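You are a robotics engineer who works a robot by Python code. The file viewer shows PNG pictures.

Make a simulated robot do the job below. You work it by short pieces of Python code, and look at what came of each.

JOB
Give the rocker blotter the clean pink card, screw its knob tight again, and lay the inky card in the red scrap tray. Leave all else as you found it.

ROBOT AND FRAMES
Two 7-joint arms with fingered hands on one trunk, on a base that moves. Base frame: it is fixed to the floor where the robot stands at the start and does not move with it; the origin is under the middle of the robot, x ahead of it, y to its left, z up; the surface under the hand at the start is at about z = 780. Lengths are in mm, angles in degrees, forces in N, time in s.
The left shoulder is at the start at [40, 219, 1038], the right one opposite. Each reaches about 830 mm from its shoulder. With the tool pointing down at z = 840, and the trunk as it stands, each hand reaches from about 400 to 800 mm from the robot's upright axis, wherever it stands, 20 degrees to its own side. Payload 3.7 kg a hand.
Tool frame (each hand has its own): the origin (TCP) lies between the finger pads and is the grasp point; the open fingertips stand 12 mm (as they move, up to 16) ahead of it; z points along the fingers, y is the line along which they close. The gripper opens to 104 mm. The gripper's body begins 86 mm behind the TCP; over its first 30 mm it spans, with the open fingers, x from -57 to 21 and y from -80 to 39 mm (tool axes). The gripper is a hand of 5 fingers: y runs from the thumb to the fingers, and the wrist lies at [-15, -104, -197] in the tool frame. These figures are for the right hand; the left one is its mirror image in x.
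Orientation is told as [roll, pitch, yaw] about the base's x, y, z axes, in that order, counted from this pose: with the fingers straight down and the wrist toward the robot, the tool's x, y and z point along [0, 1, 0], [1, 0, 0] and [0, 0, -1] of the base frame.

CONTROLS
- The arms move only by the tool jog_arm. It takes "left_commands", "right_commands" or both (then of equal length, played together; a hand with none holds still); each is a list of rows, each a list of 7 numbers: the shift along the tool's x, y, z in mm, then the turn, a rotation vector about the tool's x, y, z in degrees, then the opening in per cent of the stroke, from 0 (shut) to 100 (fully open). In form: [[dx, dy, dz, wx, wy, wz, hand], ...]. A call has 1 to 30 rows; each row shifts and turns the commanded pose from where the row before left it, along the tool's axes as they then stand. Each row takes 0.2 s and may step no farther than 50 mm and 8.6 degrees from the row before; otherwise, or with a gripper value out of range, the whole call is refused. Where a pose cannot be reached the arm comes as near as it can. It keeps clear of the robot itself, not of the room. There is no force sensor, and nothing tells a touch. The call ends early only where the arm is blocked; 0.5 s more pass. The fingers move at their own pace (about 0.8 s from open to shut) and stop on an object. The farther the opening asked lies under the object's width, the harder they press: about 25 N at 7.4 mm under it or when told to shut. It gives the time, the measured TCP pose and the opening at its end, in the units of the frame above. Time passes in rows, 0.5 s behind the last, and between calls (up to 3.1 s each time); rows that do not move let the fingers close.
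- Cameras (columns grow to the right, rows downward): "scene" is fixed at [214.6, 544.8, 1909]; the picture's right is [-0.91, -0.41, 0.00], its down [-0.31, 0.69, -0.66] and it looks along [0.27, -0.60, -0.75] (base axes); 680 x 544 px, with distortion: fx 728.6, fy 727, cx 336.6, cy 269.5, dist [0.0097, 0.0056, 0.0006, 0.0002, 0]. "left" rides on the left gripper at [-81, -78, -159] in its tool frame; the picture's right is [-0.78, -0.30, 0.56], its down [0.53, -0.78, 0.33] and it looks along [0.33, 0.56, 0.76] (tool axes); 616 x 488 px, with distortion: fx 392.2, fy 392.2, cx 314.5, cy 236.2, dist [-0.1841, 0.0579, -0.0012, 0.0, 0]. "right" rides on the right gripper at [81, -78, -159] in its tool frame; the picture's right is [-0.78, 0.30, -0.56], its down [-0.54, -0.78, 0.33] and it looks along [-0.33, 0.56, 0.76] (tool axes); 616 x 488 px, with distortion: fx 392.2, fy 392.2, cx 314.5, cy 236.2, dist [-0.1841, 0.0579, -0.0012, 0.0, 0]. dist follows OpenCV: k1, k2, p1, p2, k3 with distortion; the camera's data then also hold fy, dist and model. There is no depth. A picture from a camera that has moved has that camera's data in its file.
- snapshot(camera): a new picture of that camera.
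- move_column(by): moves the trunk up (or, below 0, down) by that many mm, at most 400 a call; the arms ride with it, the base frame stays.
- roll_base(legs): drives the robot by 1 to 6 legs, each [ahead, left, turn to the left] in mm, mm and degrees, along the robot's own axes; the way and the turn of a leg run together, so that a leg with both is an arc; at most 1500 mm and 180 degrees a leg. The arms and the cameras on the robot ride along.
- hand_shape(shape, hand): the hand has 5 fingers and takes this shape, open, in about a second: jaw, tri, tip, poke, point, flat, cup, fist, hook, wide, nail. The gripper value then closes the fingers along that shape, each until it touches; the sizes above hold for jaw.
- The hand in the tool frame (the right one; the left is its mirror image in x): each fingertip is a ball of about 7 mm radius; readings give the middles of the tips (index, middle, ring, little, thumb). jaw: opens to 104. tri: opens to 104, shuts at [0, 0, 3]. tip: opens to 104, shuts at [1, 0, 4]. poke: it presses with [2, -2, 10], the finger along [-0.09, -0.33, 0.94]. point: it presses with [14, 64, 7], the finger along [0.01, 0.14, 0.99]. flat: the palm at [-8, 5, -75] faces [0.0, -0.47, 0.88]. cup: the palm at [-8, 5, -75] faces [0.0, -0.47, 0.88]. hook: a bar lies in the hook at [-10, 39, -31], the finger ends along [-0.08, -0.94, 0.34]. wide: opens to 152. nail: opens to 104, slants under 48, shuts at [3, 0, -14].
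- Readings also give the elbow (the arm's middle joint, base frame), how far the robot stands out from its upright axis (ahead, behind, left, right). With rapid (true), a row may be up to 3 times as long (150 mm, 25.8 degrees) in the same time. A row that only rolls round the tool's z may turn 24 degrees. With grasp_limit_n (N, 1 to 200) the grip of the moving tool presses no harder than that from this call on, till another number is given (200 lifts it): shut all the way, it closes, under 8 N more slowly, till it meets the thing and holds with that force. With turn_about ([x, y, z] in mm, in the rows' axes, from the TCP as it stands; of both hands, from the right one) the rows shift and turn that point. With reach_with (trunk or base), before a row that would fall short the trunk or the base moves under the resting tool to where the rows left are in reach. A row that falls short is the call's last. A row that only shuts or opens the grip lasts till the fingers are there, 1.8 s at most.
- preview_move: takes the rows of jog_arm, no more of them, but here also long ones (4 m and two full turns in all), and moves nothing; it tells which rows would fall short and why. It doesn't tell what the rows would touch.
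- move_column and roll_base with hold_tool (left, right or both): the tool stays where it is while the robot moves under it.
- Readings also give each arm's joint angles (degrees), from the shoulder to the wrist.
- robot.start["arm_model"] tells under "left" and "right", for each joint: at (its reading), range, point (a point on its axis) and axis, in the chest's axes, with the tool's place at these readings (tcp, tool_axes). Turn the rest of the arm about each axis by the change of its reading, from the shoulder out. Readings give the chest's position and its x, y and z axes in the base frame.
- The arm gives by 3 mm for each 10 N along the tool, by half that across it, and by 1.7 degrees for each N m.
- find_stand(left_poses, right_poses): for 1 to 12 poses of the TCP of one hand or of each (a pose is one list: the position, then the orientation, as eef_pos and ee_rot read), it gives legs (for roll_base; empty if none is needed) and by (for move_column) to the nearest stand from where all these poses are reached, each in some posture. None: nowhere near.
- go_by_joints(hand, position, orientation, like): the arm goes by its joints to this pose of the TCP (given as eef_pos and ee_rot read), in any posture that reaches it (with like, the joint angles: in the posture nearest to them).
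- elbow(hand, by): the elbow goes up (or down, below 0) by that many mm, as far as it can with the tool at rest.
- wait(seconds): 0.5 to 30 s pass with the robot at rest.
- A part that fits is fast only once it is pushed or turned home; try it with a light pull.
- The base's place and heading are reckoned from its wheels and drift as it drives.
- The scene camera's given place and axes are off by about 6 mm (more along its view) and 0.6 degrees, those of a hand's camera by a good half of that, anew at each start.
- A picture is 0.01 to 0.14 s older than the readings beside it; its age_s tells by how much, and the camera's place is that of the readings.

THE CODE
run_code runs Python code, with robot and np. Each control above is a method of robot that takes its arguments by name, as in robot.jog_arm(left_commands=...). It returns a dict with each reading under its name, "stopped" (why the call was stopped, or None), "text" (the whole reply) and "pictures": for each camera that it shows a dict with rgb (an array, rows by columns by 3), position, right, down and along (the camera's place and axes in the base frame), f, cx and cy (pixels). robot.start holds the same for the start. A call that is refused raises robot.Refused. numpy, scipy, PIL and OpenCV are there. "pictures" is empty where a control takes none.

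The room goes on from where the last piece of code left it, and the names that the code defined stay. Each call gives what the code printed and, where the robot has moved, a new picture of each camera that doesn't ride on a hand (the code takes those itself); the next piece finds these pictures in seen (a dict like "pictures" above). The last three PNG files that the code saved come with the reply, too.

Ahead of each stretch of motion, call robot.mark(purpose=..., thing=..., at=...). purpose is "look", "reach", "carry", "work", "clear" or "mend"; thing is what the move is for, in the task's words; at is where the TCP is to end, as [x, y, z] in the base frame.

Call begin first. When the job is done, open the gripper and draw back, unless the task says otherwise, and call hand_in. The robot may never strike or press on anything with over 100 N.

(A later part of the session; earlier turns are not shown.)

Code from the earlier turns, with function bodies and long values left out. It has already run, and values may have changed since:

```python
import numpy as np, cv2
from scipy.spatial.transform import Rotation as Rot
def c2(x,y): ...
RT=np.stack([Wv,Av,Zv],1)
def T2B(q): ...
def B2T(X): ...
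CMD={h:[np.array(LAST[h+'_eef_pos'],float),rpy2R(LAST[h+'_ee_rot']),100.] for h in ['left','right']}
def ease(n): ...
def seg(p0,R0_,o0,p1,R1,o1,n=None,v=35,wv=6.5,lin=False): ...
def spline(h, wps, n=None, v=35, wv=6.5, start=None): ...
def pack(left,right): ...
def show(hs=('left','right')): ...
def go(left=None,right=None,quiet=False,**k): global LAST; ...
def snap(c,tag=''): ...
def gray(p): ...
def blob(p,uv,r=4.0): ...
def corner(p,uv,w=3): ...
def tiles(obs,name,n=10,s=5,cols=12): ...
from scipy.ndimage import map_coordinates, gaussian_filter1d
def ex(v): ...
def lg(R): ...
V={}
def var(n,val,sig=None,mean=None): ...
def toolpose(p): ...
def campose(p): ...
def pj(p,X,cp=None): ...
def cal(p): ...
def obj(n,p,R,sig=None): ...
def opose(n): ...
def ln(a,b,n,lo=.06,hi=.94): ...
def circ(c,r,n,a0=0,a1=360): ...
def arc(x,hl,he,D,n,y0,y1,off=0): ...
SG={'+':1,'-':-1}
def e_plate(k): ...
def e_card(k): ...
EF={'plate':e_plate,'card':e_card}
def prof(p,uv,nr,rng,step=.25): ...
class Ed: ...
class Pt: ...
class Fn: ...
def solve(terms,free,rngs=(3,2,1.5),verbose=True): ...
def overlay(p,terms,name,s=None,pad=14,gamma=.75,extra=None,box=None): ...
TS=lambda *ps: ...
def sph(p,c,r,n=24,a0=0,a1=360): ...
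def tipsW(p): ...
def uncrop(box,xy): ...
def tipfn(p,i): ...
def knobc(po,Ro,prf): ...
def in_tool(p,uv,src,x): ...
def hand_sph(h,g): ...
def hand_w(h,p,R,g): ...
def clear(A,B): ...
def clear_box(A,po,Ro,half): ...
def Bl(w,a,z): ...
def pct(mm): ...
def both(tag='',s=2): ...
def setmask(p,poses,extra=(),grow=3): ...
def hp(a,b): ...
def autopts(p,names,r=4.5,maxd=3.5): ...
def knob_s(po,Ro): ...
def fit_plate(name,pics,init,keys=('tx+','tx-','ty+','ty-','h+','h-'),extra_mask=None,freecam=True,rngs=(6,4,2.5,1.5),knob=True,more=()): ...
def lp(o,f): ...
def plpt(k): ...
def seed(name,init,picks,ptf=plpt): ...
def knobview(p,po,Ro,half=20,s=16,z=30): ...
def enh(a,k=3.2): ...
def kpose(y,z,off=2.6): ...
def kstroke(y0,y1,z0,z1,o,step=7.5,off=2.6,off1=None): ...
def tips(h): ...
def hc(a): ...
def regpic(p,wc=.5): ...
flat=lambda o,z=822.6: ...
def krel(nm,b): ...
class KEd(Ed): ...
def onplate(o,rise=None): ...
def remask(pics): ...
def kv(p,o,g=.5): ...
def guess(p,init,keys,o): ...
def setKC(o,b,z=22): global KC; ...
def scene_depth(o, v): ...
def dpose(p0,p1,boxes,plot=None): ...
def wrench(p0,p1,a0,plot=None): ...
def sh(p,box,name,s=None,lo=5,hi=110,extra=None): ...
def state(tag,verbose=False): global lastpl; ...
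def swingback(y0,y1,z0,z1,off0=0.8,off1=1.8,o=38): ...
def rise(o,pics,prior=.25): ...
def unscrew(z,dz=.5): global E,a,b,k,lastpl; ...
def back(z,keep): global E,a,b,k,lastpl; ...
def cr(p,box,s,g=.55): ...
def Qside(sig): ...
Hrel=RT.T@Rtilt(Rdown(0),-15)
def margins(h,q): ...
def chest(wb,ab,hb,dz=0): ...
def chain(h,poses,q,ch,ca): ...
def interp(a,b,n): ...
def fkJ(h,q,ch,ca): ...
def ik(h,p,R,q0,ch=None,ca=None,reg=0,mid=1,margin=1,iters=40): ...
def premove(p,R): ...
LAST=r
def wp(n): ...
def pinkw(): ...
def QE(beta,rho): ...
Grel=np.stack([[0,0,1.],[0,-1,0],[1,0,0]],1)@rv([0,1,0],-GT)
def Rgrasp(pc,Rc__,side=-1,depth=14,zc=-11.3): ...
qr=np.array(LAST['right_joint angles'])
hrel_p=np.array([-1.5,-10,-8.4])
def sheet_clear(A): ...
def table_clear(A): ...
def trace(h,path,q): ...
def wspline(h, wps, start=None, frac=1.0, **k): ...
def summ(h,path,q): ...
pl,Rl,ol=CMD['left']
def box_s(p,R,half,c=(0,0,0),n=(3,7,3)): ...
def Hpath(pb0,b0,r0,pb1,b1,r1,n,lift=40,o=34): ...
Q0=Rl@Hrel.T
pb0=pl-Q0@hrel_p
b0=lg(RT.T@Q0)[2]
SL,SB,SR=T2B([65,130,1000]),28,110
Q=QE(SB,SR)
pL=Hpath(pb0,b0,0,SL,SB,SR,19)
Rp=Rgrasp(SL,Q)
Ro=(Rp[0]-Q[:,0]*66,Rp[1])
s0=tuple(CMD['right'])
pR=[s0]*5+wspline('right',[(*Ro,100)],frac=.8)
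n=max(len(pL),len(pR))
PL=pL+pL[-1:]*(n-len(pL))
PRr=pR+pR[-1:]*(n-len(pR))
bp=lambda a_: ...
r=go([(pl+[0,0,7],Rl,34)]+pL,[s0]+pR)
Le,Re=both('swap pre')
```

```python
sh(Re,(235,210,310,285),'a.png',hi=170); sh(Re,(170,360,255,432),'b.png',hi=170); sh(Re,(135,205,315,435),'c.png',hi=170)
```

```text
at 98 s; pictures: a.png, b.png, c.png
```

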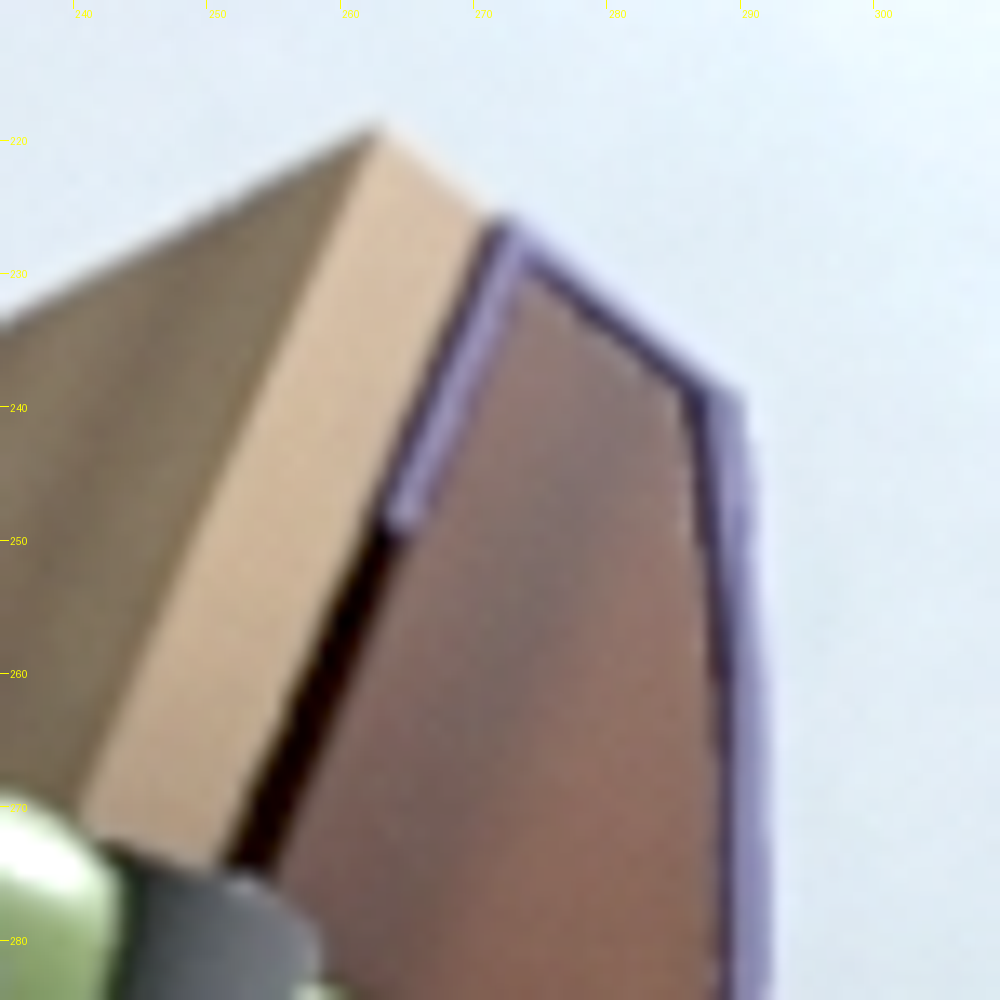

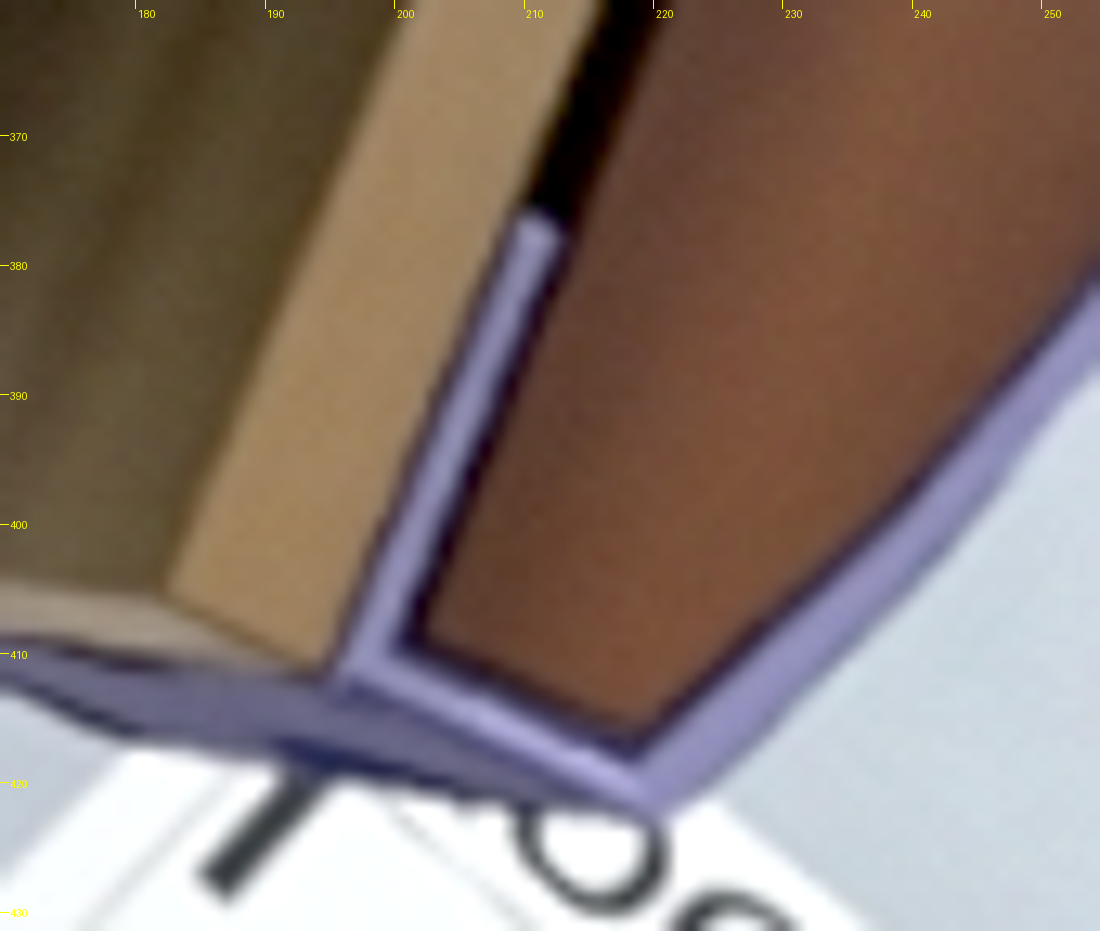

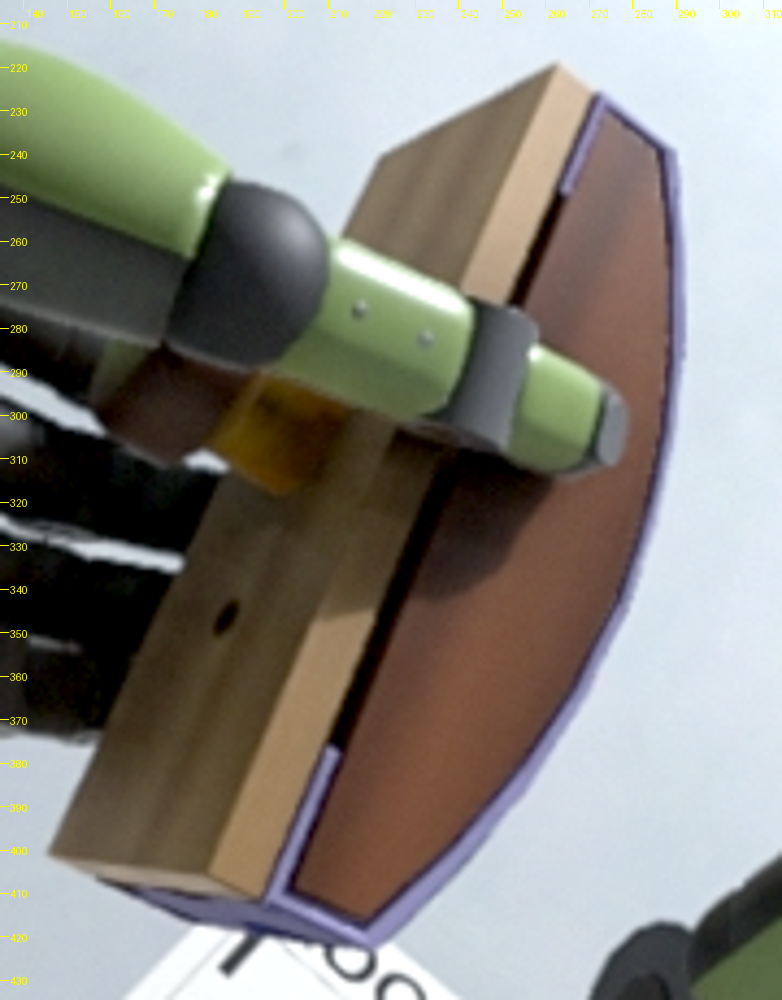

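```python
var('body',[61.7,26.8,11.8,31.3],[2,.3,2,2])  # half length, half width, end height, depth; origin: middle of the top face
def e_body(k):
    hl,hw,he,D=V['body']; a=k.split(':'); nm=a[0]; s=SG[a[1][0]]
    if nm=='arc': return arc(s*hw,hl,he,D,40,-hl+2,hl-2)
    if nm=='top': return ln([s*hw,-hl,0],[s*hw,hl,0],40,.02,.98)
    if nm=='cor': return ln([-hw,s*hl,0],[hw,s*hl,0],14)
    if nm=='cor2': return ln([-hw,s*hl,-he],[hw,s*hl,-he],14)
    sy=SG[a[1][1]]
    if nm=='end': return ln([s*hw,sy*hl,0],[s*hw,sy*hl,-he],6,.2,.8)
EF['body']=e_body
def e_card(k):
    hl,hw,he,D,tl,t=V['card']; a=k.split(':'); nm=a[0]; s=SG[a[1][0]]; off={'i':t,'m':t/2}.get(nm[-1],0); base=nm[:-1] if nm[-1] in 'im' else nm
    if base=='arc': return arc(s*hw,hl,he,D,40,-hl+5,hl-5,off)
    if base=='cor': return ln([-hw,s*hl,0],[hw,s*hl,0],14)
    if base=='cor2': return ln([-hw,s*hl,-he],[hw,s*hl,-he],14)
    if base=='tip': return ln([-hw,s*(hl-tl),-off],[hw,s*(hl-tl),-off],14)
    sy=SG[a[1][1]]
    if base=='tab': return ln([s*hw,sy*hl,-off],[s*hw,sy*(hl-tl),-off],8,.2,.88)
    if base=='end': return ln([s*hw,sy*(hl-off),0],[s*hw,sy*(hl-off),-he],6,.25,.75)
EF['card']=e_card
class Ridge(Ed):
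    # middle of a thin bright strip; wv weighs the colour channels
    def __init__(s,*a,wv=(0,0,1),**k): Ed.__init__(s,*a,**k); s.wv=np.array(wv,float)
    def search(s,rng):
        X,T=s.pts(); n=len(X); f=(np.arange(n)+.5)/n; uv=pj(s.p,X); d=pj(s.p,X+T*.2)-uv; d/=np.linalg.norm(d,axis=1)[:,None]+1e-12
        nr=np.stack([-d[:,1],d[:,0]],1); H,W=s.p['rgb'].shape[:2]
        ok=(f>=s.lo)&(f<=s.hi)&(uv[:,0]>3)&(uv[:,0]<W-4)&(uv[:,1]>3)&(uv[:,1]<H-4)
        if 'mask' in s.p: ij=np.clip(np.round(uv).astype(int),0,[W-1,H-1]); ok&=s.p['mask'][ij[:,1],ij[:,0]]==0
        t,a=prof(s.p,uv,nr,rng+2); g=gaussian_filter1d(a@s.wv,3.0,axis=1); off=np.zeros(n)
        for i in range(n):
            gi=g[i]; c=[j for j in range(8,len(t)-8) if abs(t[j])<=rng and gi[j]>=gi[j-1] and gi[j]>gi[j+1] and gi[j]-max(gi[j-8],gi[j+8])>s.thr]
            if not c: ok[i]=False; continue
            j=min(c,key=lambda j:abs(t[j])); off[i]=t[j]+.125*(gi[j-1]-gi[j+1])/(gi[j-1]-2*gi[j]+gi[j+1]-1e-12)
        s.idx=np.where(ok)[0]; s.m=(uv+nr*off[:,None])[s.idx]; s.n=nr[s.idx]
def plpt(k):
    def f():
        hl,hw,T,ho,hr=V['plate']; z=-T if k.endswith('b') else 0
        return {'fl':[hw,hl,z],'nl':[-hw,hl,z],'fr':[hw,-hl,z],'nr':[-hw,-hl,z],'h+':[0,ho,0],'h-':[0,-ho,0],'h0':[0,0,0]}[k[:2]]
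    return f
i50=seed('pl50',(SL+Q[:,2]*8,Q),[(Re,'nr',(262.8,218.8)),(Re,'nl',(182.3,405.8)),(Re,'fl',(145.7,401)),(Re,'fr',(222,240.5)),(Re,'h+',(186.7,346.7)),(Le,'fr',c2(773,409)),(Le,'nr',c2(886,600)),(Le,'h-',c2(680,573))])
def swapmask(a,b,o):
    P_=hp(a,b)
    for p in (a,b):
        setmask(p,{'left':P_['left']},knob_s(*opose(o)),1 if p is b else 2)
        if p is b:   # the far fingers lie behind the blotter
            C,r_,n_=hand_w('left',*P_['left']); setmask(p,{},[(c,rr) for c,rr,nm in zip(C,r_,n_) if nm=='thumb']+knob_s(*opose(o)),2)
obj('pl50',*i50,[10]*3+[5]*3); swapmask(Le,Re,'pl50')
def plate_edges(a,b,o): return [Ed(a,o,'plate',k) for k in ('tx+','tx-','ty-','h-')]+[Ed(b,o,'plate',k) for k in ('tx-','ty-','ty+','h+')]+[Ed(b,o,'plate','tx+',.62,1),Ed(b,o,'plate','bx-',.18,.82),Ed(a,o,'plate','bx-',.2,.45)]
E50=plate_edges(Le,Re,'pl50'); sd=solve(E50,['o_pl50']+TS(Le,Re),(2.5,1.5,1.2)); p50,R50=opose('pl50'); print(B2T(p50),lg(Q.T@R50),Q.T@(p50-SL))
obj('body',p50-R50[:,2]*10.3,R50,[.3,1,2,1,.5,.5]); obj('ink',p50-R50[:,2]*8.2-R50[:,0]*1,R50,[2,2,2,2,2,2])
EB=[Ed(Re,'body','body','top:-',.17,.83),Ed(Re,'body','body','arc:-'),Ed(Re,'body','body','end:-+'),Ed(Re,'body','body','end:--')]
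sd=solve(EB,['o_body','body'],(2,1.2,1)); print(V['o_body'],V['body'])
EI=[Ridge(p,'ink','card',k,wv=(0,-1,1.3),thr=.004) for p,ks in ((Re,['tabm:-+','tabm:--','endm:-+','endm:--']),(Le,['tabm:--','tabm:-+'])) for k in ks]+[Ed(Re,'ink','card','arc:-'),Ed(Le,'ink','card','arc:-',0,.3),Ed(Le,'ink','card','end:--')]
sd=solve(EI,['o_ink'],(2,1.5,1)); print(V['o_ink'],V['card'])
overlay(Re,E50+EB,'a.png'); overlay(Re,EI,'b.png'); overlay(Le,E50+EI,'c.png',box=(300,195,460,385))
```

```text
n 16 median px 0.6 rms 0.917
n 135 median px 0.078 rms 0.185
[ 60.83 136.42 997.25] [-0.59  0.75  2.11] [-0.67 -0.02  8.1 ]
n 66 median px 0.16 rms 0.337
[ 0.    0.18 -0.47 -0.37 -0.3   0.28] [61.95 26.8  10.93 31.02]
n 82 median px 0.307 rms 0.449
[-1.11  0.43  0.63  0.85 -0.88  1.24] [64.11 26.32 15.13 35.55 20.29  1.92]
at 98 s; pictures: a.png, b.png, c.png
```

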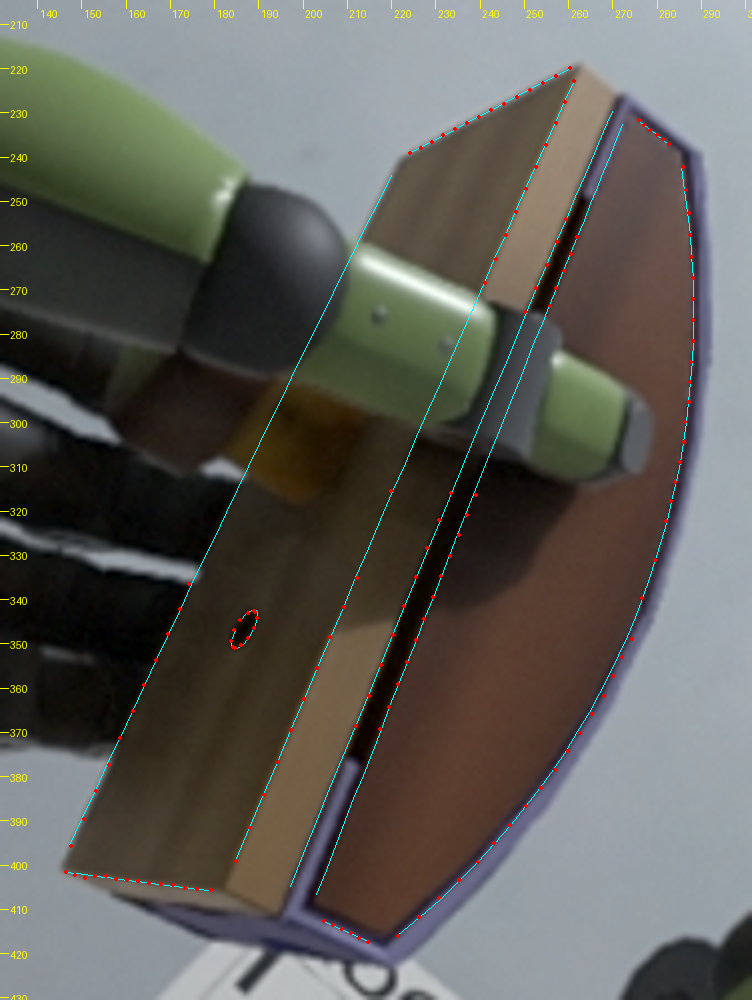

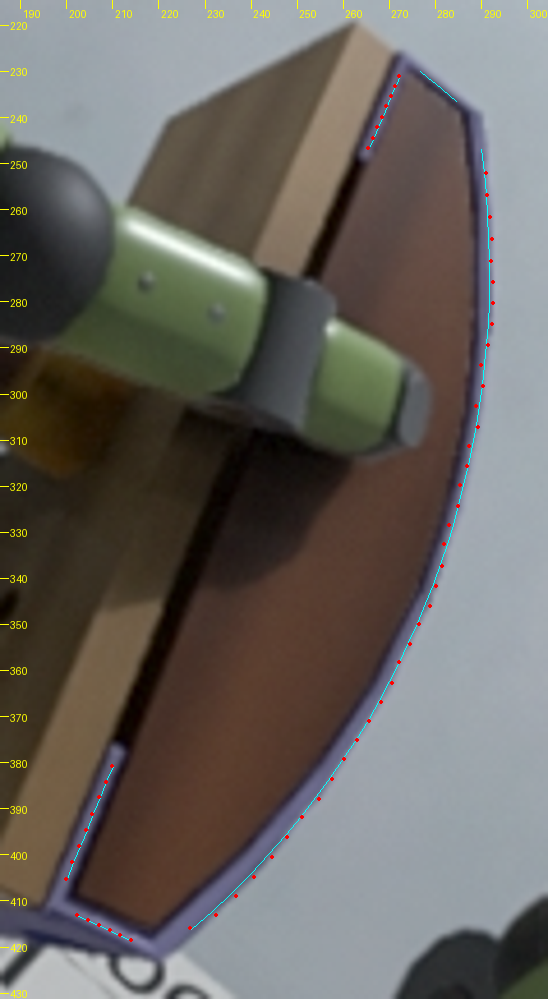

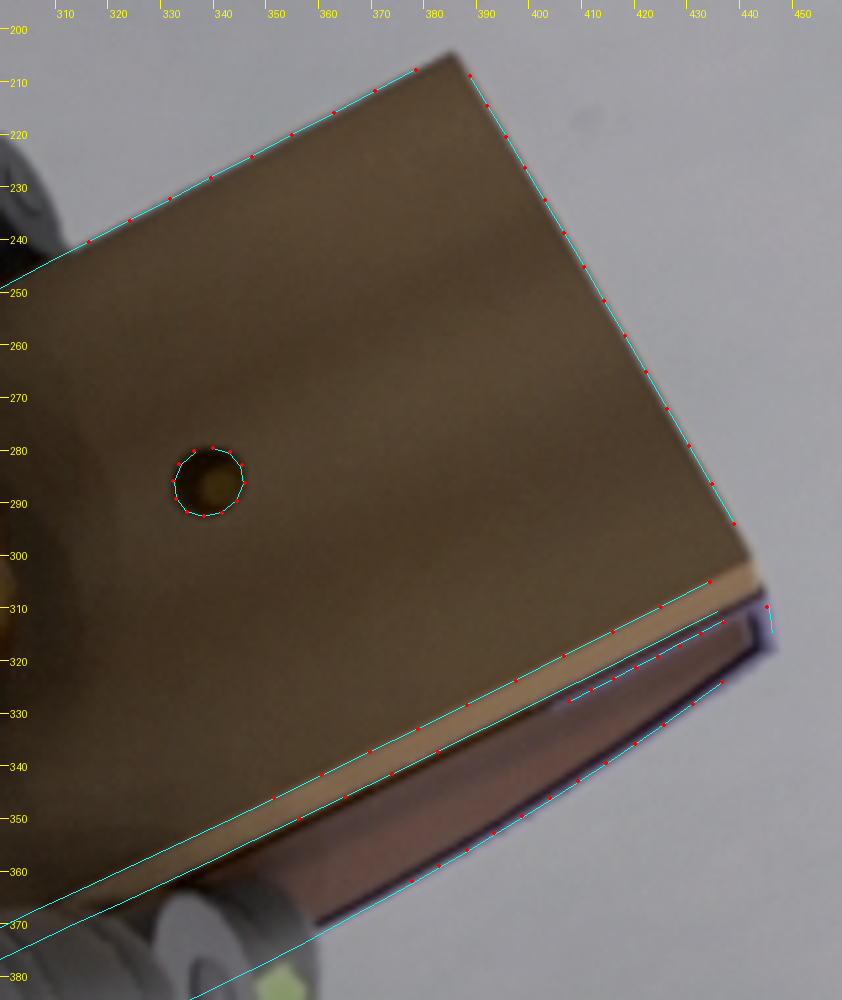

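```python
print(tips('right').tolist())
sh(Re,(330,130,470,230),'a.png',hi=140,extra=[sph(Re,c,7)[0] for c in tipsW(Re)]); sh(Re,(225,370,380,488),'b.png',hi=120,extra=[sph(Re,c,7)[0] for c in tipsW(Re)])
Se=snap('scene'); regpic(Se); sh(Se,(390,185,520,300),'c.png',hi=160,extra=[sph(Se,c,7)[0] for c in tipsW(Re)])
```

```text
[[5.6, 82.9, -14.4], [-11.2, 82.6, -13.4], [-28.1, 84.8, -16.8], [-45.5, 77.4, -38.0], [0.3, -83.0, -15.2]]
at 98 s; pictures: a.png, b.png, c.png
```

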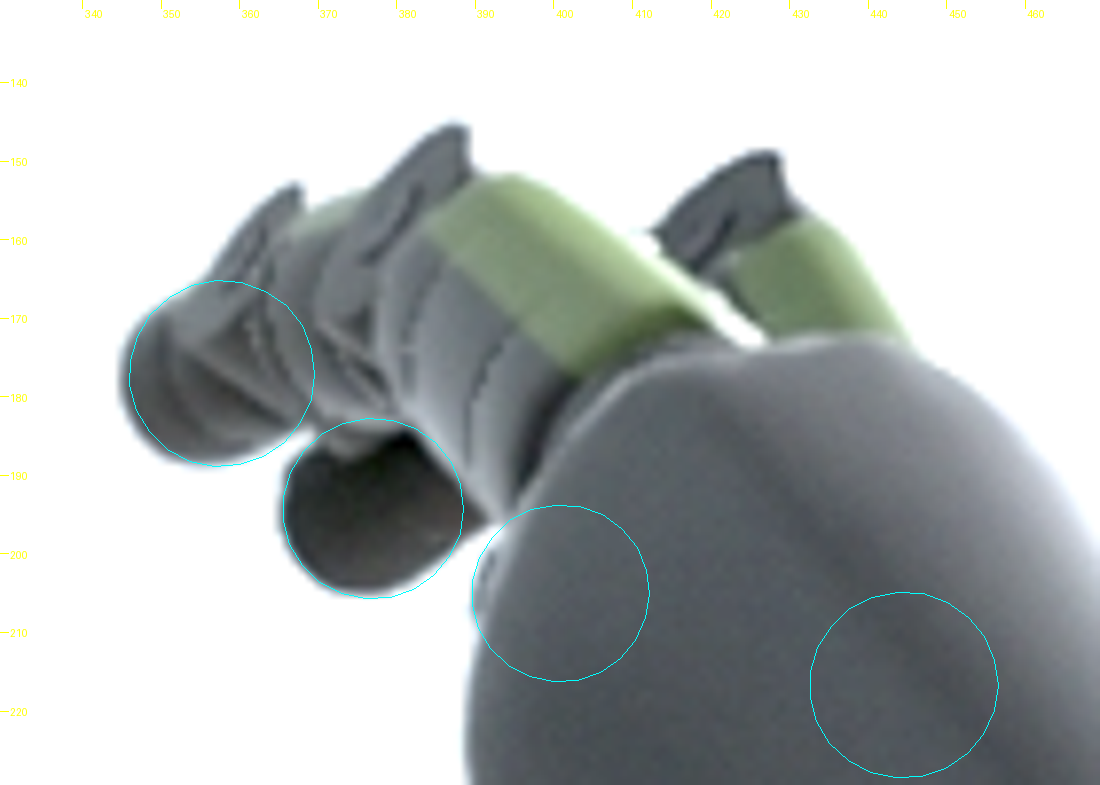

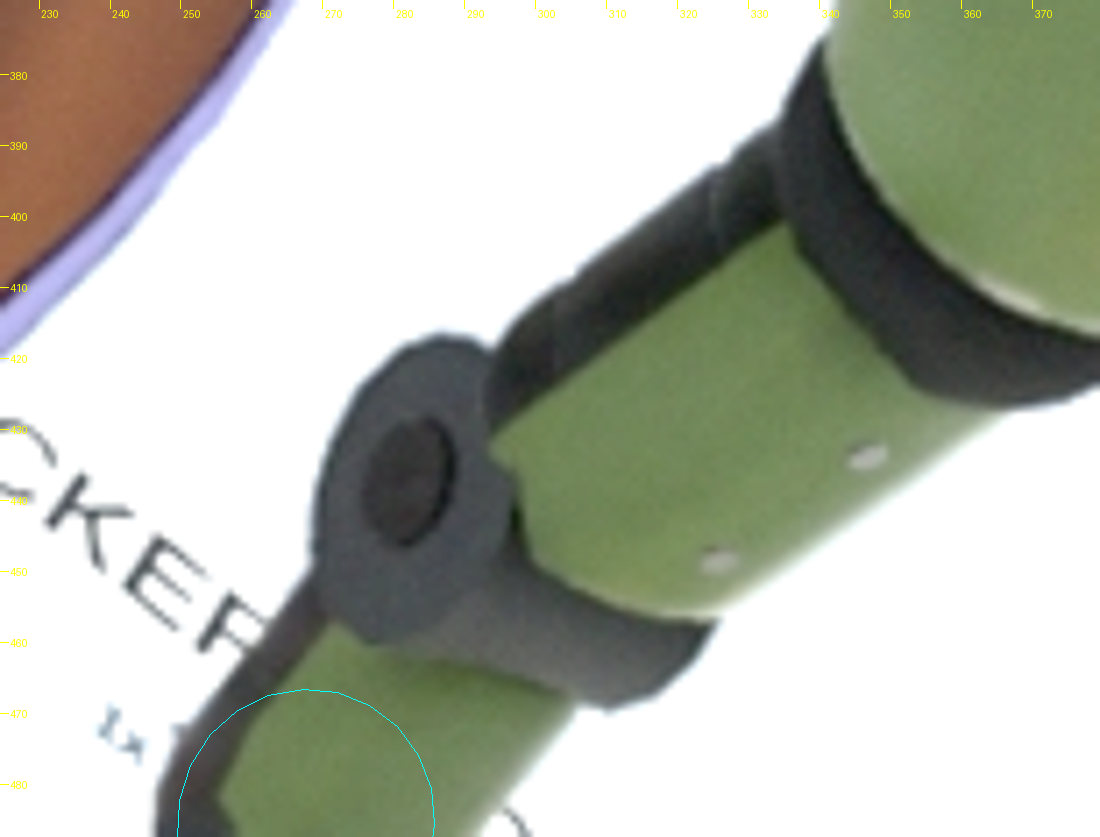

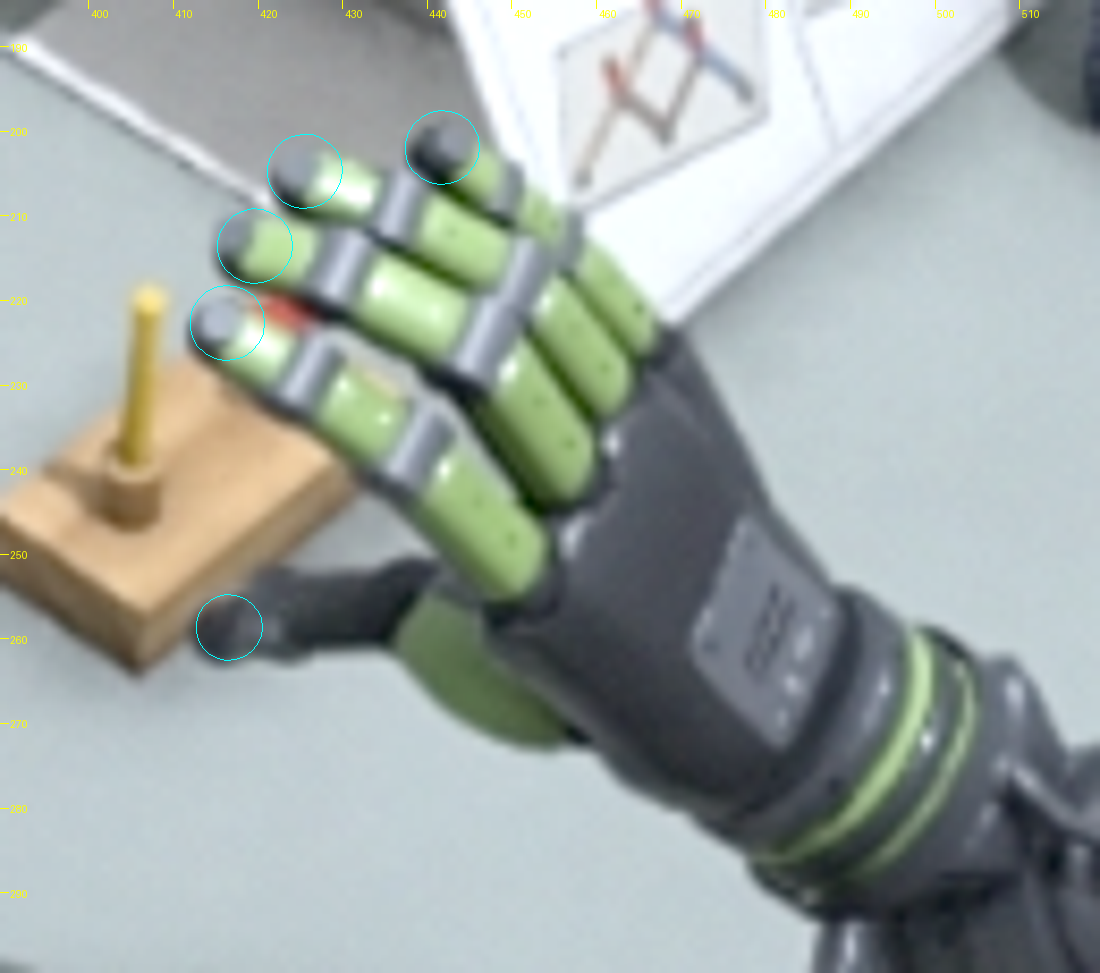

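```python
import inspect
show()
print(CMD)
print(SL,Q)
print(Rp,Ro)
print(Grel)
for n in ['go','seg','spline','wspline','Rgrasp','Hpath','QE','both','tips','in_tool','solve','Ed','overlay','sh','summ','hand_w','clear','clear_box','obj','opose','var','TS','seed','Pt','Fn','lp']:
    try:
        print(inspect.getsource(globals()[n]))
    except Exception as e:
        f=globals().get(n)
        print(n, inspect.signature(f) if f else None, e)
```

```text
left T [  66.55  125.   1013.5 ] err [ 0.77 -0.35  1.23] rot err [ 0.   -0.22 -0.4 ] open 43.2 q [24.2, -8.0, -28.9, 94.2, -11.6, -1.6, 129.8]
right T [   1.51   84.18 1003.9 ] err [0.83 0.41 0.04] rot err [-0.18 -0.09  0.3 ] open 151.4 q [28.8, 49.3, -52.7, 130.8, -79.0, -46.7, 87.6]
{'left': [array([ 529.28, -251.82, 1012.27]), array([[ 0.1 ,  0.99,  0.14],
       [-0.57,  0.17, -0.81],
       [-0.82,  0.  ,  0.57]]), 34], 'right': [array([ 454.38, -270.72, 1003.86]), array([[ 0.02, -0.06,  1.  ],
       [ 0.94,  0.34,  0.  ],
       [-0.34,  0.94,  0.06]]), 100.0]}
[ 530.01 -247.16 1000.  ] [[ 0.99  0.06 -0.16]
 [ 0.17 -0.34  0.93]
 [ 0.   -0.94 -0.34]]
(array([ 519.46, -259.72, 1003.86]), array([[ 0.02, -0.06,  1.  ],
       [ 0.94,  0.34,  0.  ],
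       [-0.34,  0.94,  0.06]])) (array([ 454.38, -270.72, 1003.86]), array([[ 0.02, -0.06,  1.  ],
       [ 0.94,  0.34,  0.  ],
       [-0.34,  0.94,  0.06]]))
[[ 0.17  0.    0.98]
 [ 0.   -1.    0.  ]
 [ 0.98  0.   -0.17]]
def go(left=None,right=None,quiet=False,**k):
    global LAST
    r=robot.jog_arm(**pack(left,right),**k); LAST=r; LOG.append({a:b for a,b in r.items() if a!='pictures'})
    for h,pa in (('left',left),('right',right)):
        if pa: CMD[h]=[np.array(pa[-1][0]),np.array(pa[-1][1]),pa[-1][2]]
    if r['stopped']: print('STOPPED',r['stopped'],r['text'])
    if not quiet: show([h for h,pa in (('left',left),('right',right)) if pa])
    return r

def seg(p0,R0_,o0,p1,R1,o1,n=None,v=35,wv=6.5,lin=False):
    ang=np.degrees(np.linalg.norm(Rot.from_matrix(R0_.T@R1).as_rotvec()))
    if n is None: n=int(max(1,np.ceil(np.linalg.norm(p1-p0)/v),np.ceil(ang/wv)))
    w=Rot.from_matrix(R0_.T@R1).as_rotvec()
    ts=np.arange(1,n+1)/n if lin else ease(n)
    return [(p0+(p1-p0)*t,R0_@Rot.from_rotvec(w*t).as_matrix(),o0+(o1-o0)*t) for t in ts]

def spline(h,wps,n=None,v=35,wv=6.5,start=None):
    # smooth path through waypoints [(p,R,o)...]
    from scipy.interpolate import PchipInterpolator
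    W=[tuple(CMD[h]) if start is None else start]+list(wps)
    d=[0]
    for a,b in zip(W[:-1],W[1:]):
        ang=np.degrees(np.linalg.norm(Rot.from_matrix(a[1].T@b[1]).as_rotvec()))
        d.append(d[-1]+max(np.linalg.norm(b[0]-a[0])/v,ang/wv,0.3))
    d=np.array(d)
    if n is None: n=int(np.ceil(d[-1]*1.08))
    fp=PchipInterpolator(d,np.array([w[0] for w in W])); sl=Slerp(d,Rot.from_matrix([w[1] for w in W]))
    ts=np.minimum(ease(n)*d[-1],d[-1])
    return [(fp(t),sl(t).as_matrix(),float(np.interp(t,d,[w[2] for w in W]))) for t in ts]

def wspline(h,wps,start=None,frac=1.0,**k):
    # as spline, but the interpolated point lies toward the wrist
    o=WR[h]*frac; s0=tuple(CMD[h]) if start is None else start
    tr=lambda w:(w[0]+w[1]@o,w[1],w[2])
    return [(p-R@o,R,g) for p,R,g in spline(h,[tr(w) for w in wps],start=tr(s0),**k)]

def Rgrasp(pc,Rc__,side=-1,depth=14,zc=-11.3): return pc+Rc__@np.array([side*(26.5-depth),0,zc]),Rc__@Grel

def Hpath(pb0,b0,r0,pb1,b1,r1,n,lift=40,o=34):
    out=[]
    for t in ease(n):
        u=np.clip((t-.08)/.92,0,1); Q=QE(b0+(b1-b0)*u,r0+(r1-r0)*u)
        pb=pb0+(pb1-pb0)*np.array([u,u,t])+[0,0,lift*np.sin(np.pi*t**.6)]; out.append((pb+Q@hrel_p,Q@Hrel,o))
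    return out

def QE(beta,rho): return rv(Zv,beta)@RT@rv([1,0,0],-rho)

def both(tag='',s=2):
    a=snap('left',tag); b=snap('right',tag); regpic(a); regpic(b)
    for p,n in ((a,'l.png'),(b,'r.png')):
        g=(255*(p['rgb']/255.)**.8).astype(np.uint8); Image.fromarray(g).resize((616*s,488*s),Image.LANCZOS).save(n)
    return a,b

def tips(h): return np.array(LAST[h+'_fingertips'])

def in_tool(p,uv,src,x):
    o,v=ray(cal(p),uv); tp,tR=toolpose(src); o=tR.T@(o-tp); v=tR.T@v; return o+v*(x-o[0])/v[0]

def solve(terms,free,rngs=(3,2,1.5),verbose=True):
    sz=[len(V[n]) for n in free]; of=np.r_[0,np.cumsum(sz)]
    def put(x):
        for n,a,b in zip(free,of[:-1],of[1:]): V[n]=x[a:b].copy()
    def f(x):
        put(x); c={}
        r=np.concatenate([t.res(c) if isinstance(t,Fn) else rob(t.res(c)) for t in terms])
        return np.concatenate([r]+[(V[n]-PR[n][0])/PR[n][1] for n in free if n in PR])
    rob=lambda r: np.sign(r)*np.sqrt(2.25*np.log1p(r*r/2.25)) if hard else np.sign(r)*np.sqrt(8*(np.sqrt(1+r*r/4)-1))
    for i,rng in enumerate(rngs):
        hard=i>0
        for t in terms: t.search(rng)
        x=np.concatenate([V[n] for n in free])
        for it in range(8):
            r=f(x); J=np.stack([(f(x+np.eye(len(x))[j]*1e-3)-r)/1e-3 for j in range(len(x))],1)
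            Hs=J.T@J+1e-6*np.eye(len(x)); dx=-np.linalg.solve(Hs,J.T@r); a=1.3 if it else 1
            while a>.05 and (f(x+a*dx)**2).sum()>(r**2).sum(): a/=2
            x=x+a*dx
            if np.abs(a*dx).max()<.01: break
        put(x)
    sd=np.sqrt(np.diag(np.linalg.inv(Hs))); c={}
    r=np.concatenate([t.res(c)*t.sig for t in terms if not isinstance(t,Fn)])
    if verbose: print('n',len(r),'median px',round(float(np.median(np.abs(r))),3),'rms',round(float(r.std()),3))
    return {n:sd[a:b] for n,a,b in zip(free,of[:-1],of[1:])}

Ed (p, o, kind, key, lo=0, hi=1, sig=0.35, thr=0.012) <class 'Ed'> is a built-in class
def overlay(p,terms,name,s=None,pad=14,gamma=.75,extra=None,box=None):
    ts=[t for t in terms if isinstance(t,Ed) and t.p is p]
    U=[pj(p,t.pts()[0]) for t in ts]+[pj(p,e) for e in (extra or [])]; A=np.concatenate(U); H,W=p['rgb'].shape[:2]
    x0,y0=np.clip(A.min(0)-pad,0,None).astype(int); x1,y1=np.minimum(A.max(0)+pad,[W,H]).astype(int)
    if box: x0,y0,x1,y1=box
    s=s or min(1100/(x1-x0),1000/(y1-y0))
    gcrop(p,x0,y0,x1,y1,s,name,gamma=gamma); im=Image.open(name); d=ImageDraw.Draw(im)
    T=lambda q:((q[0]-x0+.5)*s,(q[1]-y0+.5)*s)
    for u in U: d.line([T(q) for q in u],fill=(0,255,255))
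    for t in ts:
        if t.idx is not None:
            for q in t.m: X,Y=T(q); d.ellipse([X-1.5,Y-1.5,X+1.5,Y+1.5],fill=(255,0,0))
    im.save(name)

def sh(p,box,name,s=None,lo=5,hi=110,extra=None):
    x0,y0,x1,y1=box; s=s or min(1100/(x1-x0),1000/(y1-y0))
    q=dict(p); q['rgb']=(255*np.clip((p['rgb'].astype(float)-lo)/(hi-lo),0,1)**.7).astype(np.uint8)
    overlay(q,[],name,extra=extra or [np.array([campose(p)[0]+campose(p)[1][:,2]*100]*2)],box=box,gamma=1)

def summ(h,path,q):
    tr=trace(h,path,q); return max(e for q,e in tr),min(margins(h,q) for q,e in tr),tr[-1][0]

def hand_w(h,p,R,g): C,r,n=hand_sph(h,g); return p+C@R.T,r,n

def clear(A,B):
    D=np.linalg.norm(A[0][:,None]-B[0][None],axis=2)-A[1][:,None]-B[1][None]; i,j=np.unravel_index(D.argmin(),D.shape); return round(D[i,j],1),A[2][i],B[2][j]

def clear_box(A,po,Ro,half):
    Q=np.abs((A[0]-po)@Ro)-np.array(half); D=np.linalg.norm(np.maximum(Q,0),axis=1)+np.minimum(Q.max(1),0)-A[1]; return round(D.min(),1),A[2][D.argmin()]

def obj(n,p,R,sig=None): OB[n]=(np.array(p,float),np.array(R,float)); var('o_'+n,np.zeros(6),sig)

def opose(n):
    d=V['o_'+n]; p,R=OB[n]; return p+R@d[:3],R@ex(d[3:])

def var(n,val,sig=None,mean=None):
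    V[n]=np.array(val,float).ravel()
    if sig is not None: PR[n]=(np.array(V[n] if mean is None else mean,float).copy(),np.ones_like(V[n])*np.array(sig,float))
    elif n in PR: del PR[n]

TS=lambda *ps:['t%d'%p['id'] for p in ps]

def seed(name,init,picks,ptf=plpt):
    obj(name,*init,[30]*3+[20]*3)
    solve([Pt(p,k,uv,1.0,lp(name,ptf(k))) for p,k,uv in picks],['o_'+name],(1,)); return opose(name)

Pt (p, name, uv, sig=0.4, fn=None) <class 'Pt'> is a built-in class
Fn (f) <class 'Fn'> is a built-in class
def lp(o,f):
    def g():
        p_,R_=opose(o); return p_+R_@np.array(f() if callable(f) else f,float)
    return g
at 98 s; pictures: none, as the robot has not moved
```

```python
La,Ra=both('x')
```

```text
at 98 s; pictures: l.png, r.png
```

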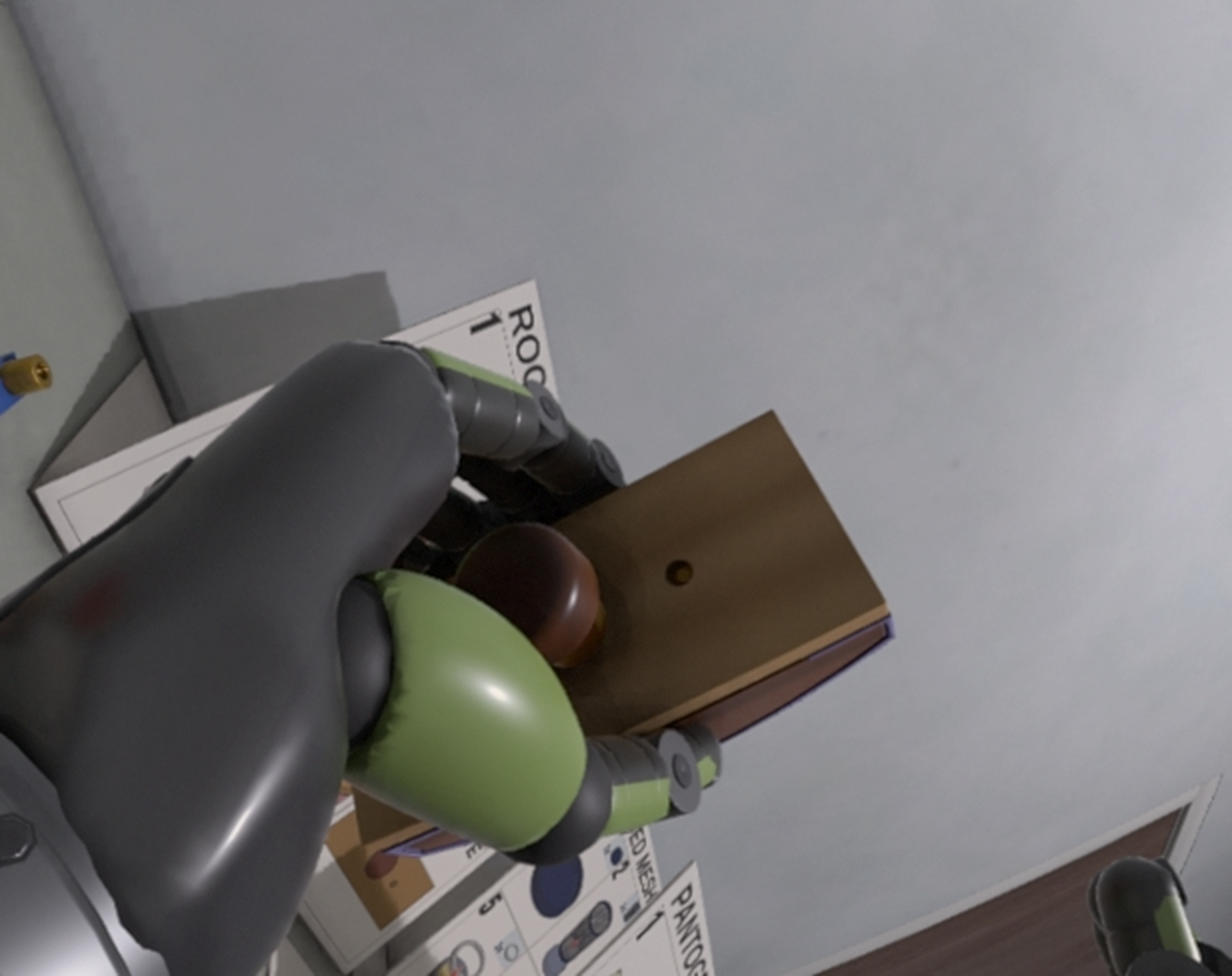

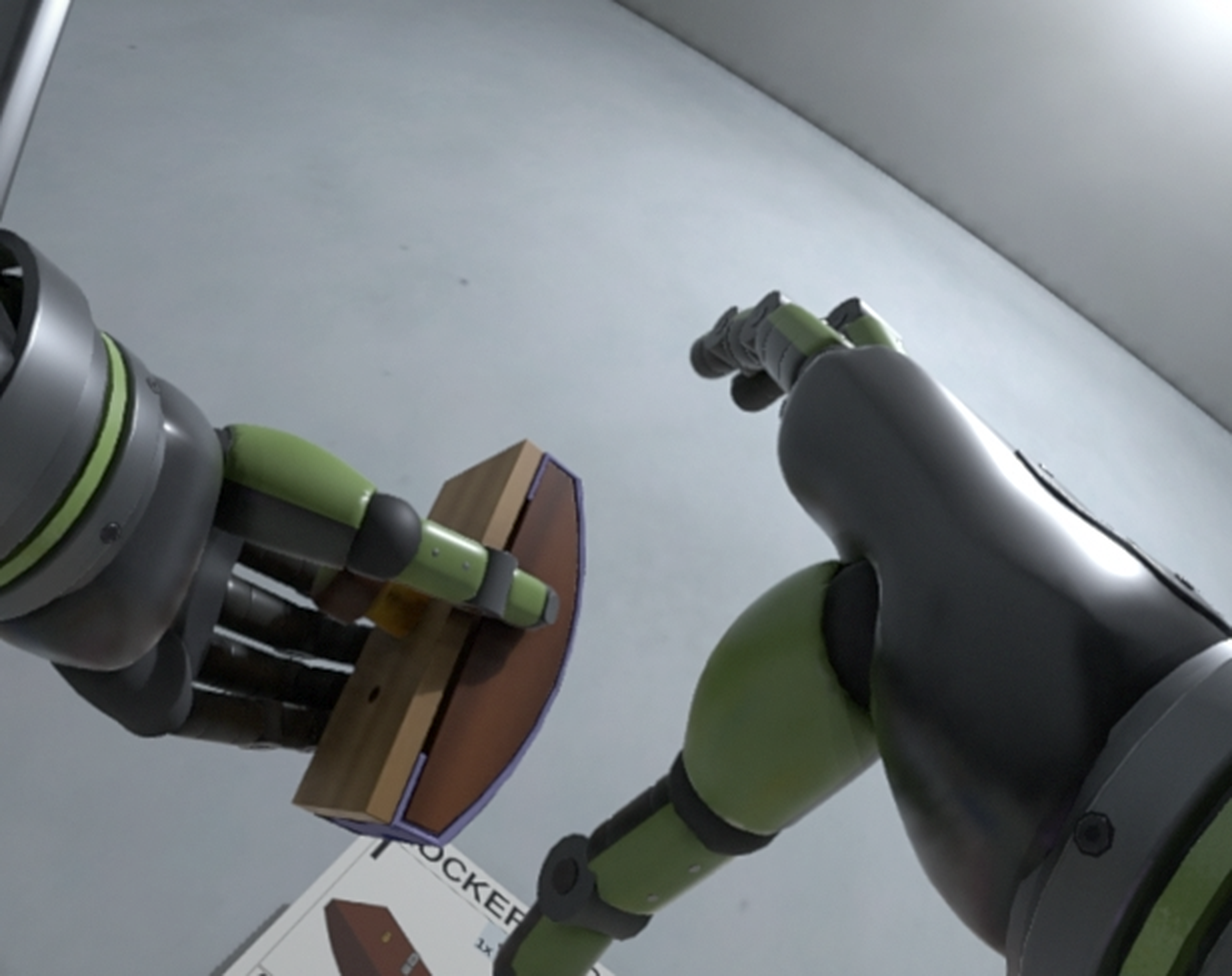

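```python
for n in ['pl50','body','ink']:
    p_,R_=opose(n); print(n,Q.T@(p_-SL),lg(Q.T@R_))
print('index PIP',in_tool(Re,(381,156),Re,13),'DIP',in_tool(Re,(361,162),Re,13),'thumb IP',in_tool(Re,(282,437),Re,13))
pb_,Rb_=opose('body')
print('left tips in body',(tipsW(Le)-pb_)@Rb_)
print(tips('right'))
```

```text
pl50 [-0.67 -0.02  8.1 ] [-0.59  0.75  2.11]
body [-0.81  0.05 -2.67] [-0.95  0.44  2.4 ]
ink [-2.89  0.25  0.55] [ 0.28 -0.11  3.34]
index PIP [ 13.    72.2  -45.58] DIP [ 13.    81.1  -26.52] thumb IP [ 13.   -66.3  -36.48]
left tips in body [[ 30.45 -18.03  -8.79]
 [ 31.98  -2.71 -13.69]
 [ 32.41  14.99 -12.98]
 [ 41.4   31.3   -4.49]
 [-31.11 -10.78  -9.31]]
[[  5.6  82.9 -14.4]
 [-11.2  82.6 -13.4]
 [-28.1  84.8 -16.8]
 [-45.5  77.4 -38. ]
 [  0.3 -83.  -15.2]]
at 98 s; pictures: none, as the robot has not moved
```

```python
def cmd_for(h,p,R,pic):
    # command that puts the true tool (as seen in pic) at p,R
    tp,tR=toolpose(pic); cp,cR=pic['cmd'][h][:2]
    return p-(tp-cp),(cR@tR.T)@R
pi_,Ri_=opose('ink'); pb_,Rb_=opose('body'); pp_,Rp_=opose('pl50')
Rm_=Rot.from_matrix([Ri_,Rb_,Rp_]).mean().as_matrix()
G=cmd_for('right',*Rgrasp(pi_,Rm_,depth=14),Re)
print(B2T(G[0]),G[1].T@(G[0]-CMD['right'][0]),lg(CMD['right'][1].T@G[1]))
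Lh=hand_w('left',*toolpose(Le),43.2)
print(clear(hand_w('right',*G,128),Lh))
path=spline('right',[(G[0]-Rm_[:,0]*22,G[1],100),(G[0],G[1],97)],n=5)
print(summ('right',path,LAST['right_joint angles']))
robot.mark(purpose='reach',thing='inky card',at=G[0].tolist())
go(right=path+[(G[0],G[1],76)],grasp_limit_n=9)
print(tips('right'))
La,Ra=both('inkgrip')
```

```text
[  56.72  114.82 1003.96] [12.7   3.58 62.7 ] [ 2.69 -0.57 -0.73]
(np.float64(27.8), 'cam', 'wrist')
(np.float64(6.844854043943255e-13), np.float64(14.760482327660156), array([ 33.86,  39.99, -49.83, 119.98, -73.2 , -40.17,  83.28]))
right T [  56.99  114.12 1005.3 ] err [ 0.27 -0.69  1.34] rot err [-0.05 -0.07  0.36] open 124.7 q [35.7, 40.9, -52.2, 120.2, -72.9, -41.7, 83.7]
[[  5.4  69.9  -4.3]
 [-11.3  67.6  -2.4]
 [-28.1  65.   -1.9]
 [-41.9  61.6 -23.4]
 [ -0.4 -69.9  -3.3]]
at 101 s; pictures: scene, l.png, r.png
```

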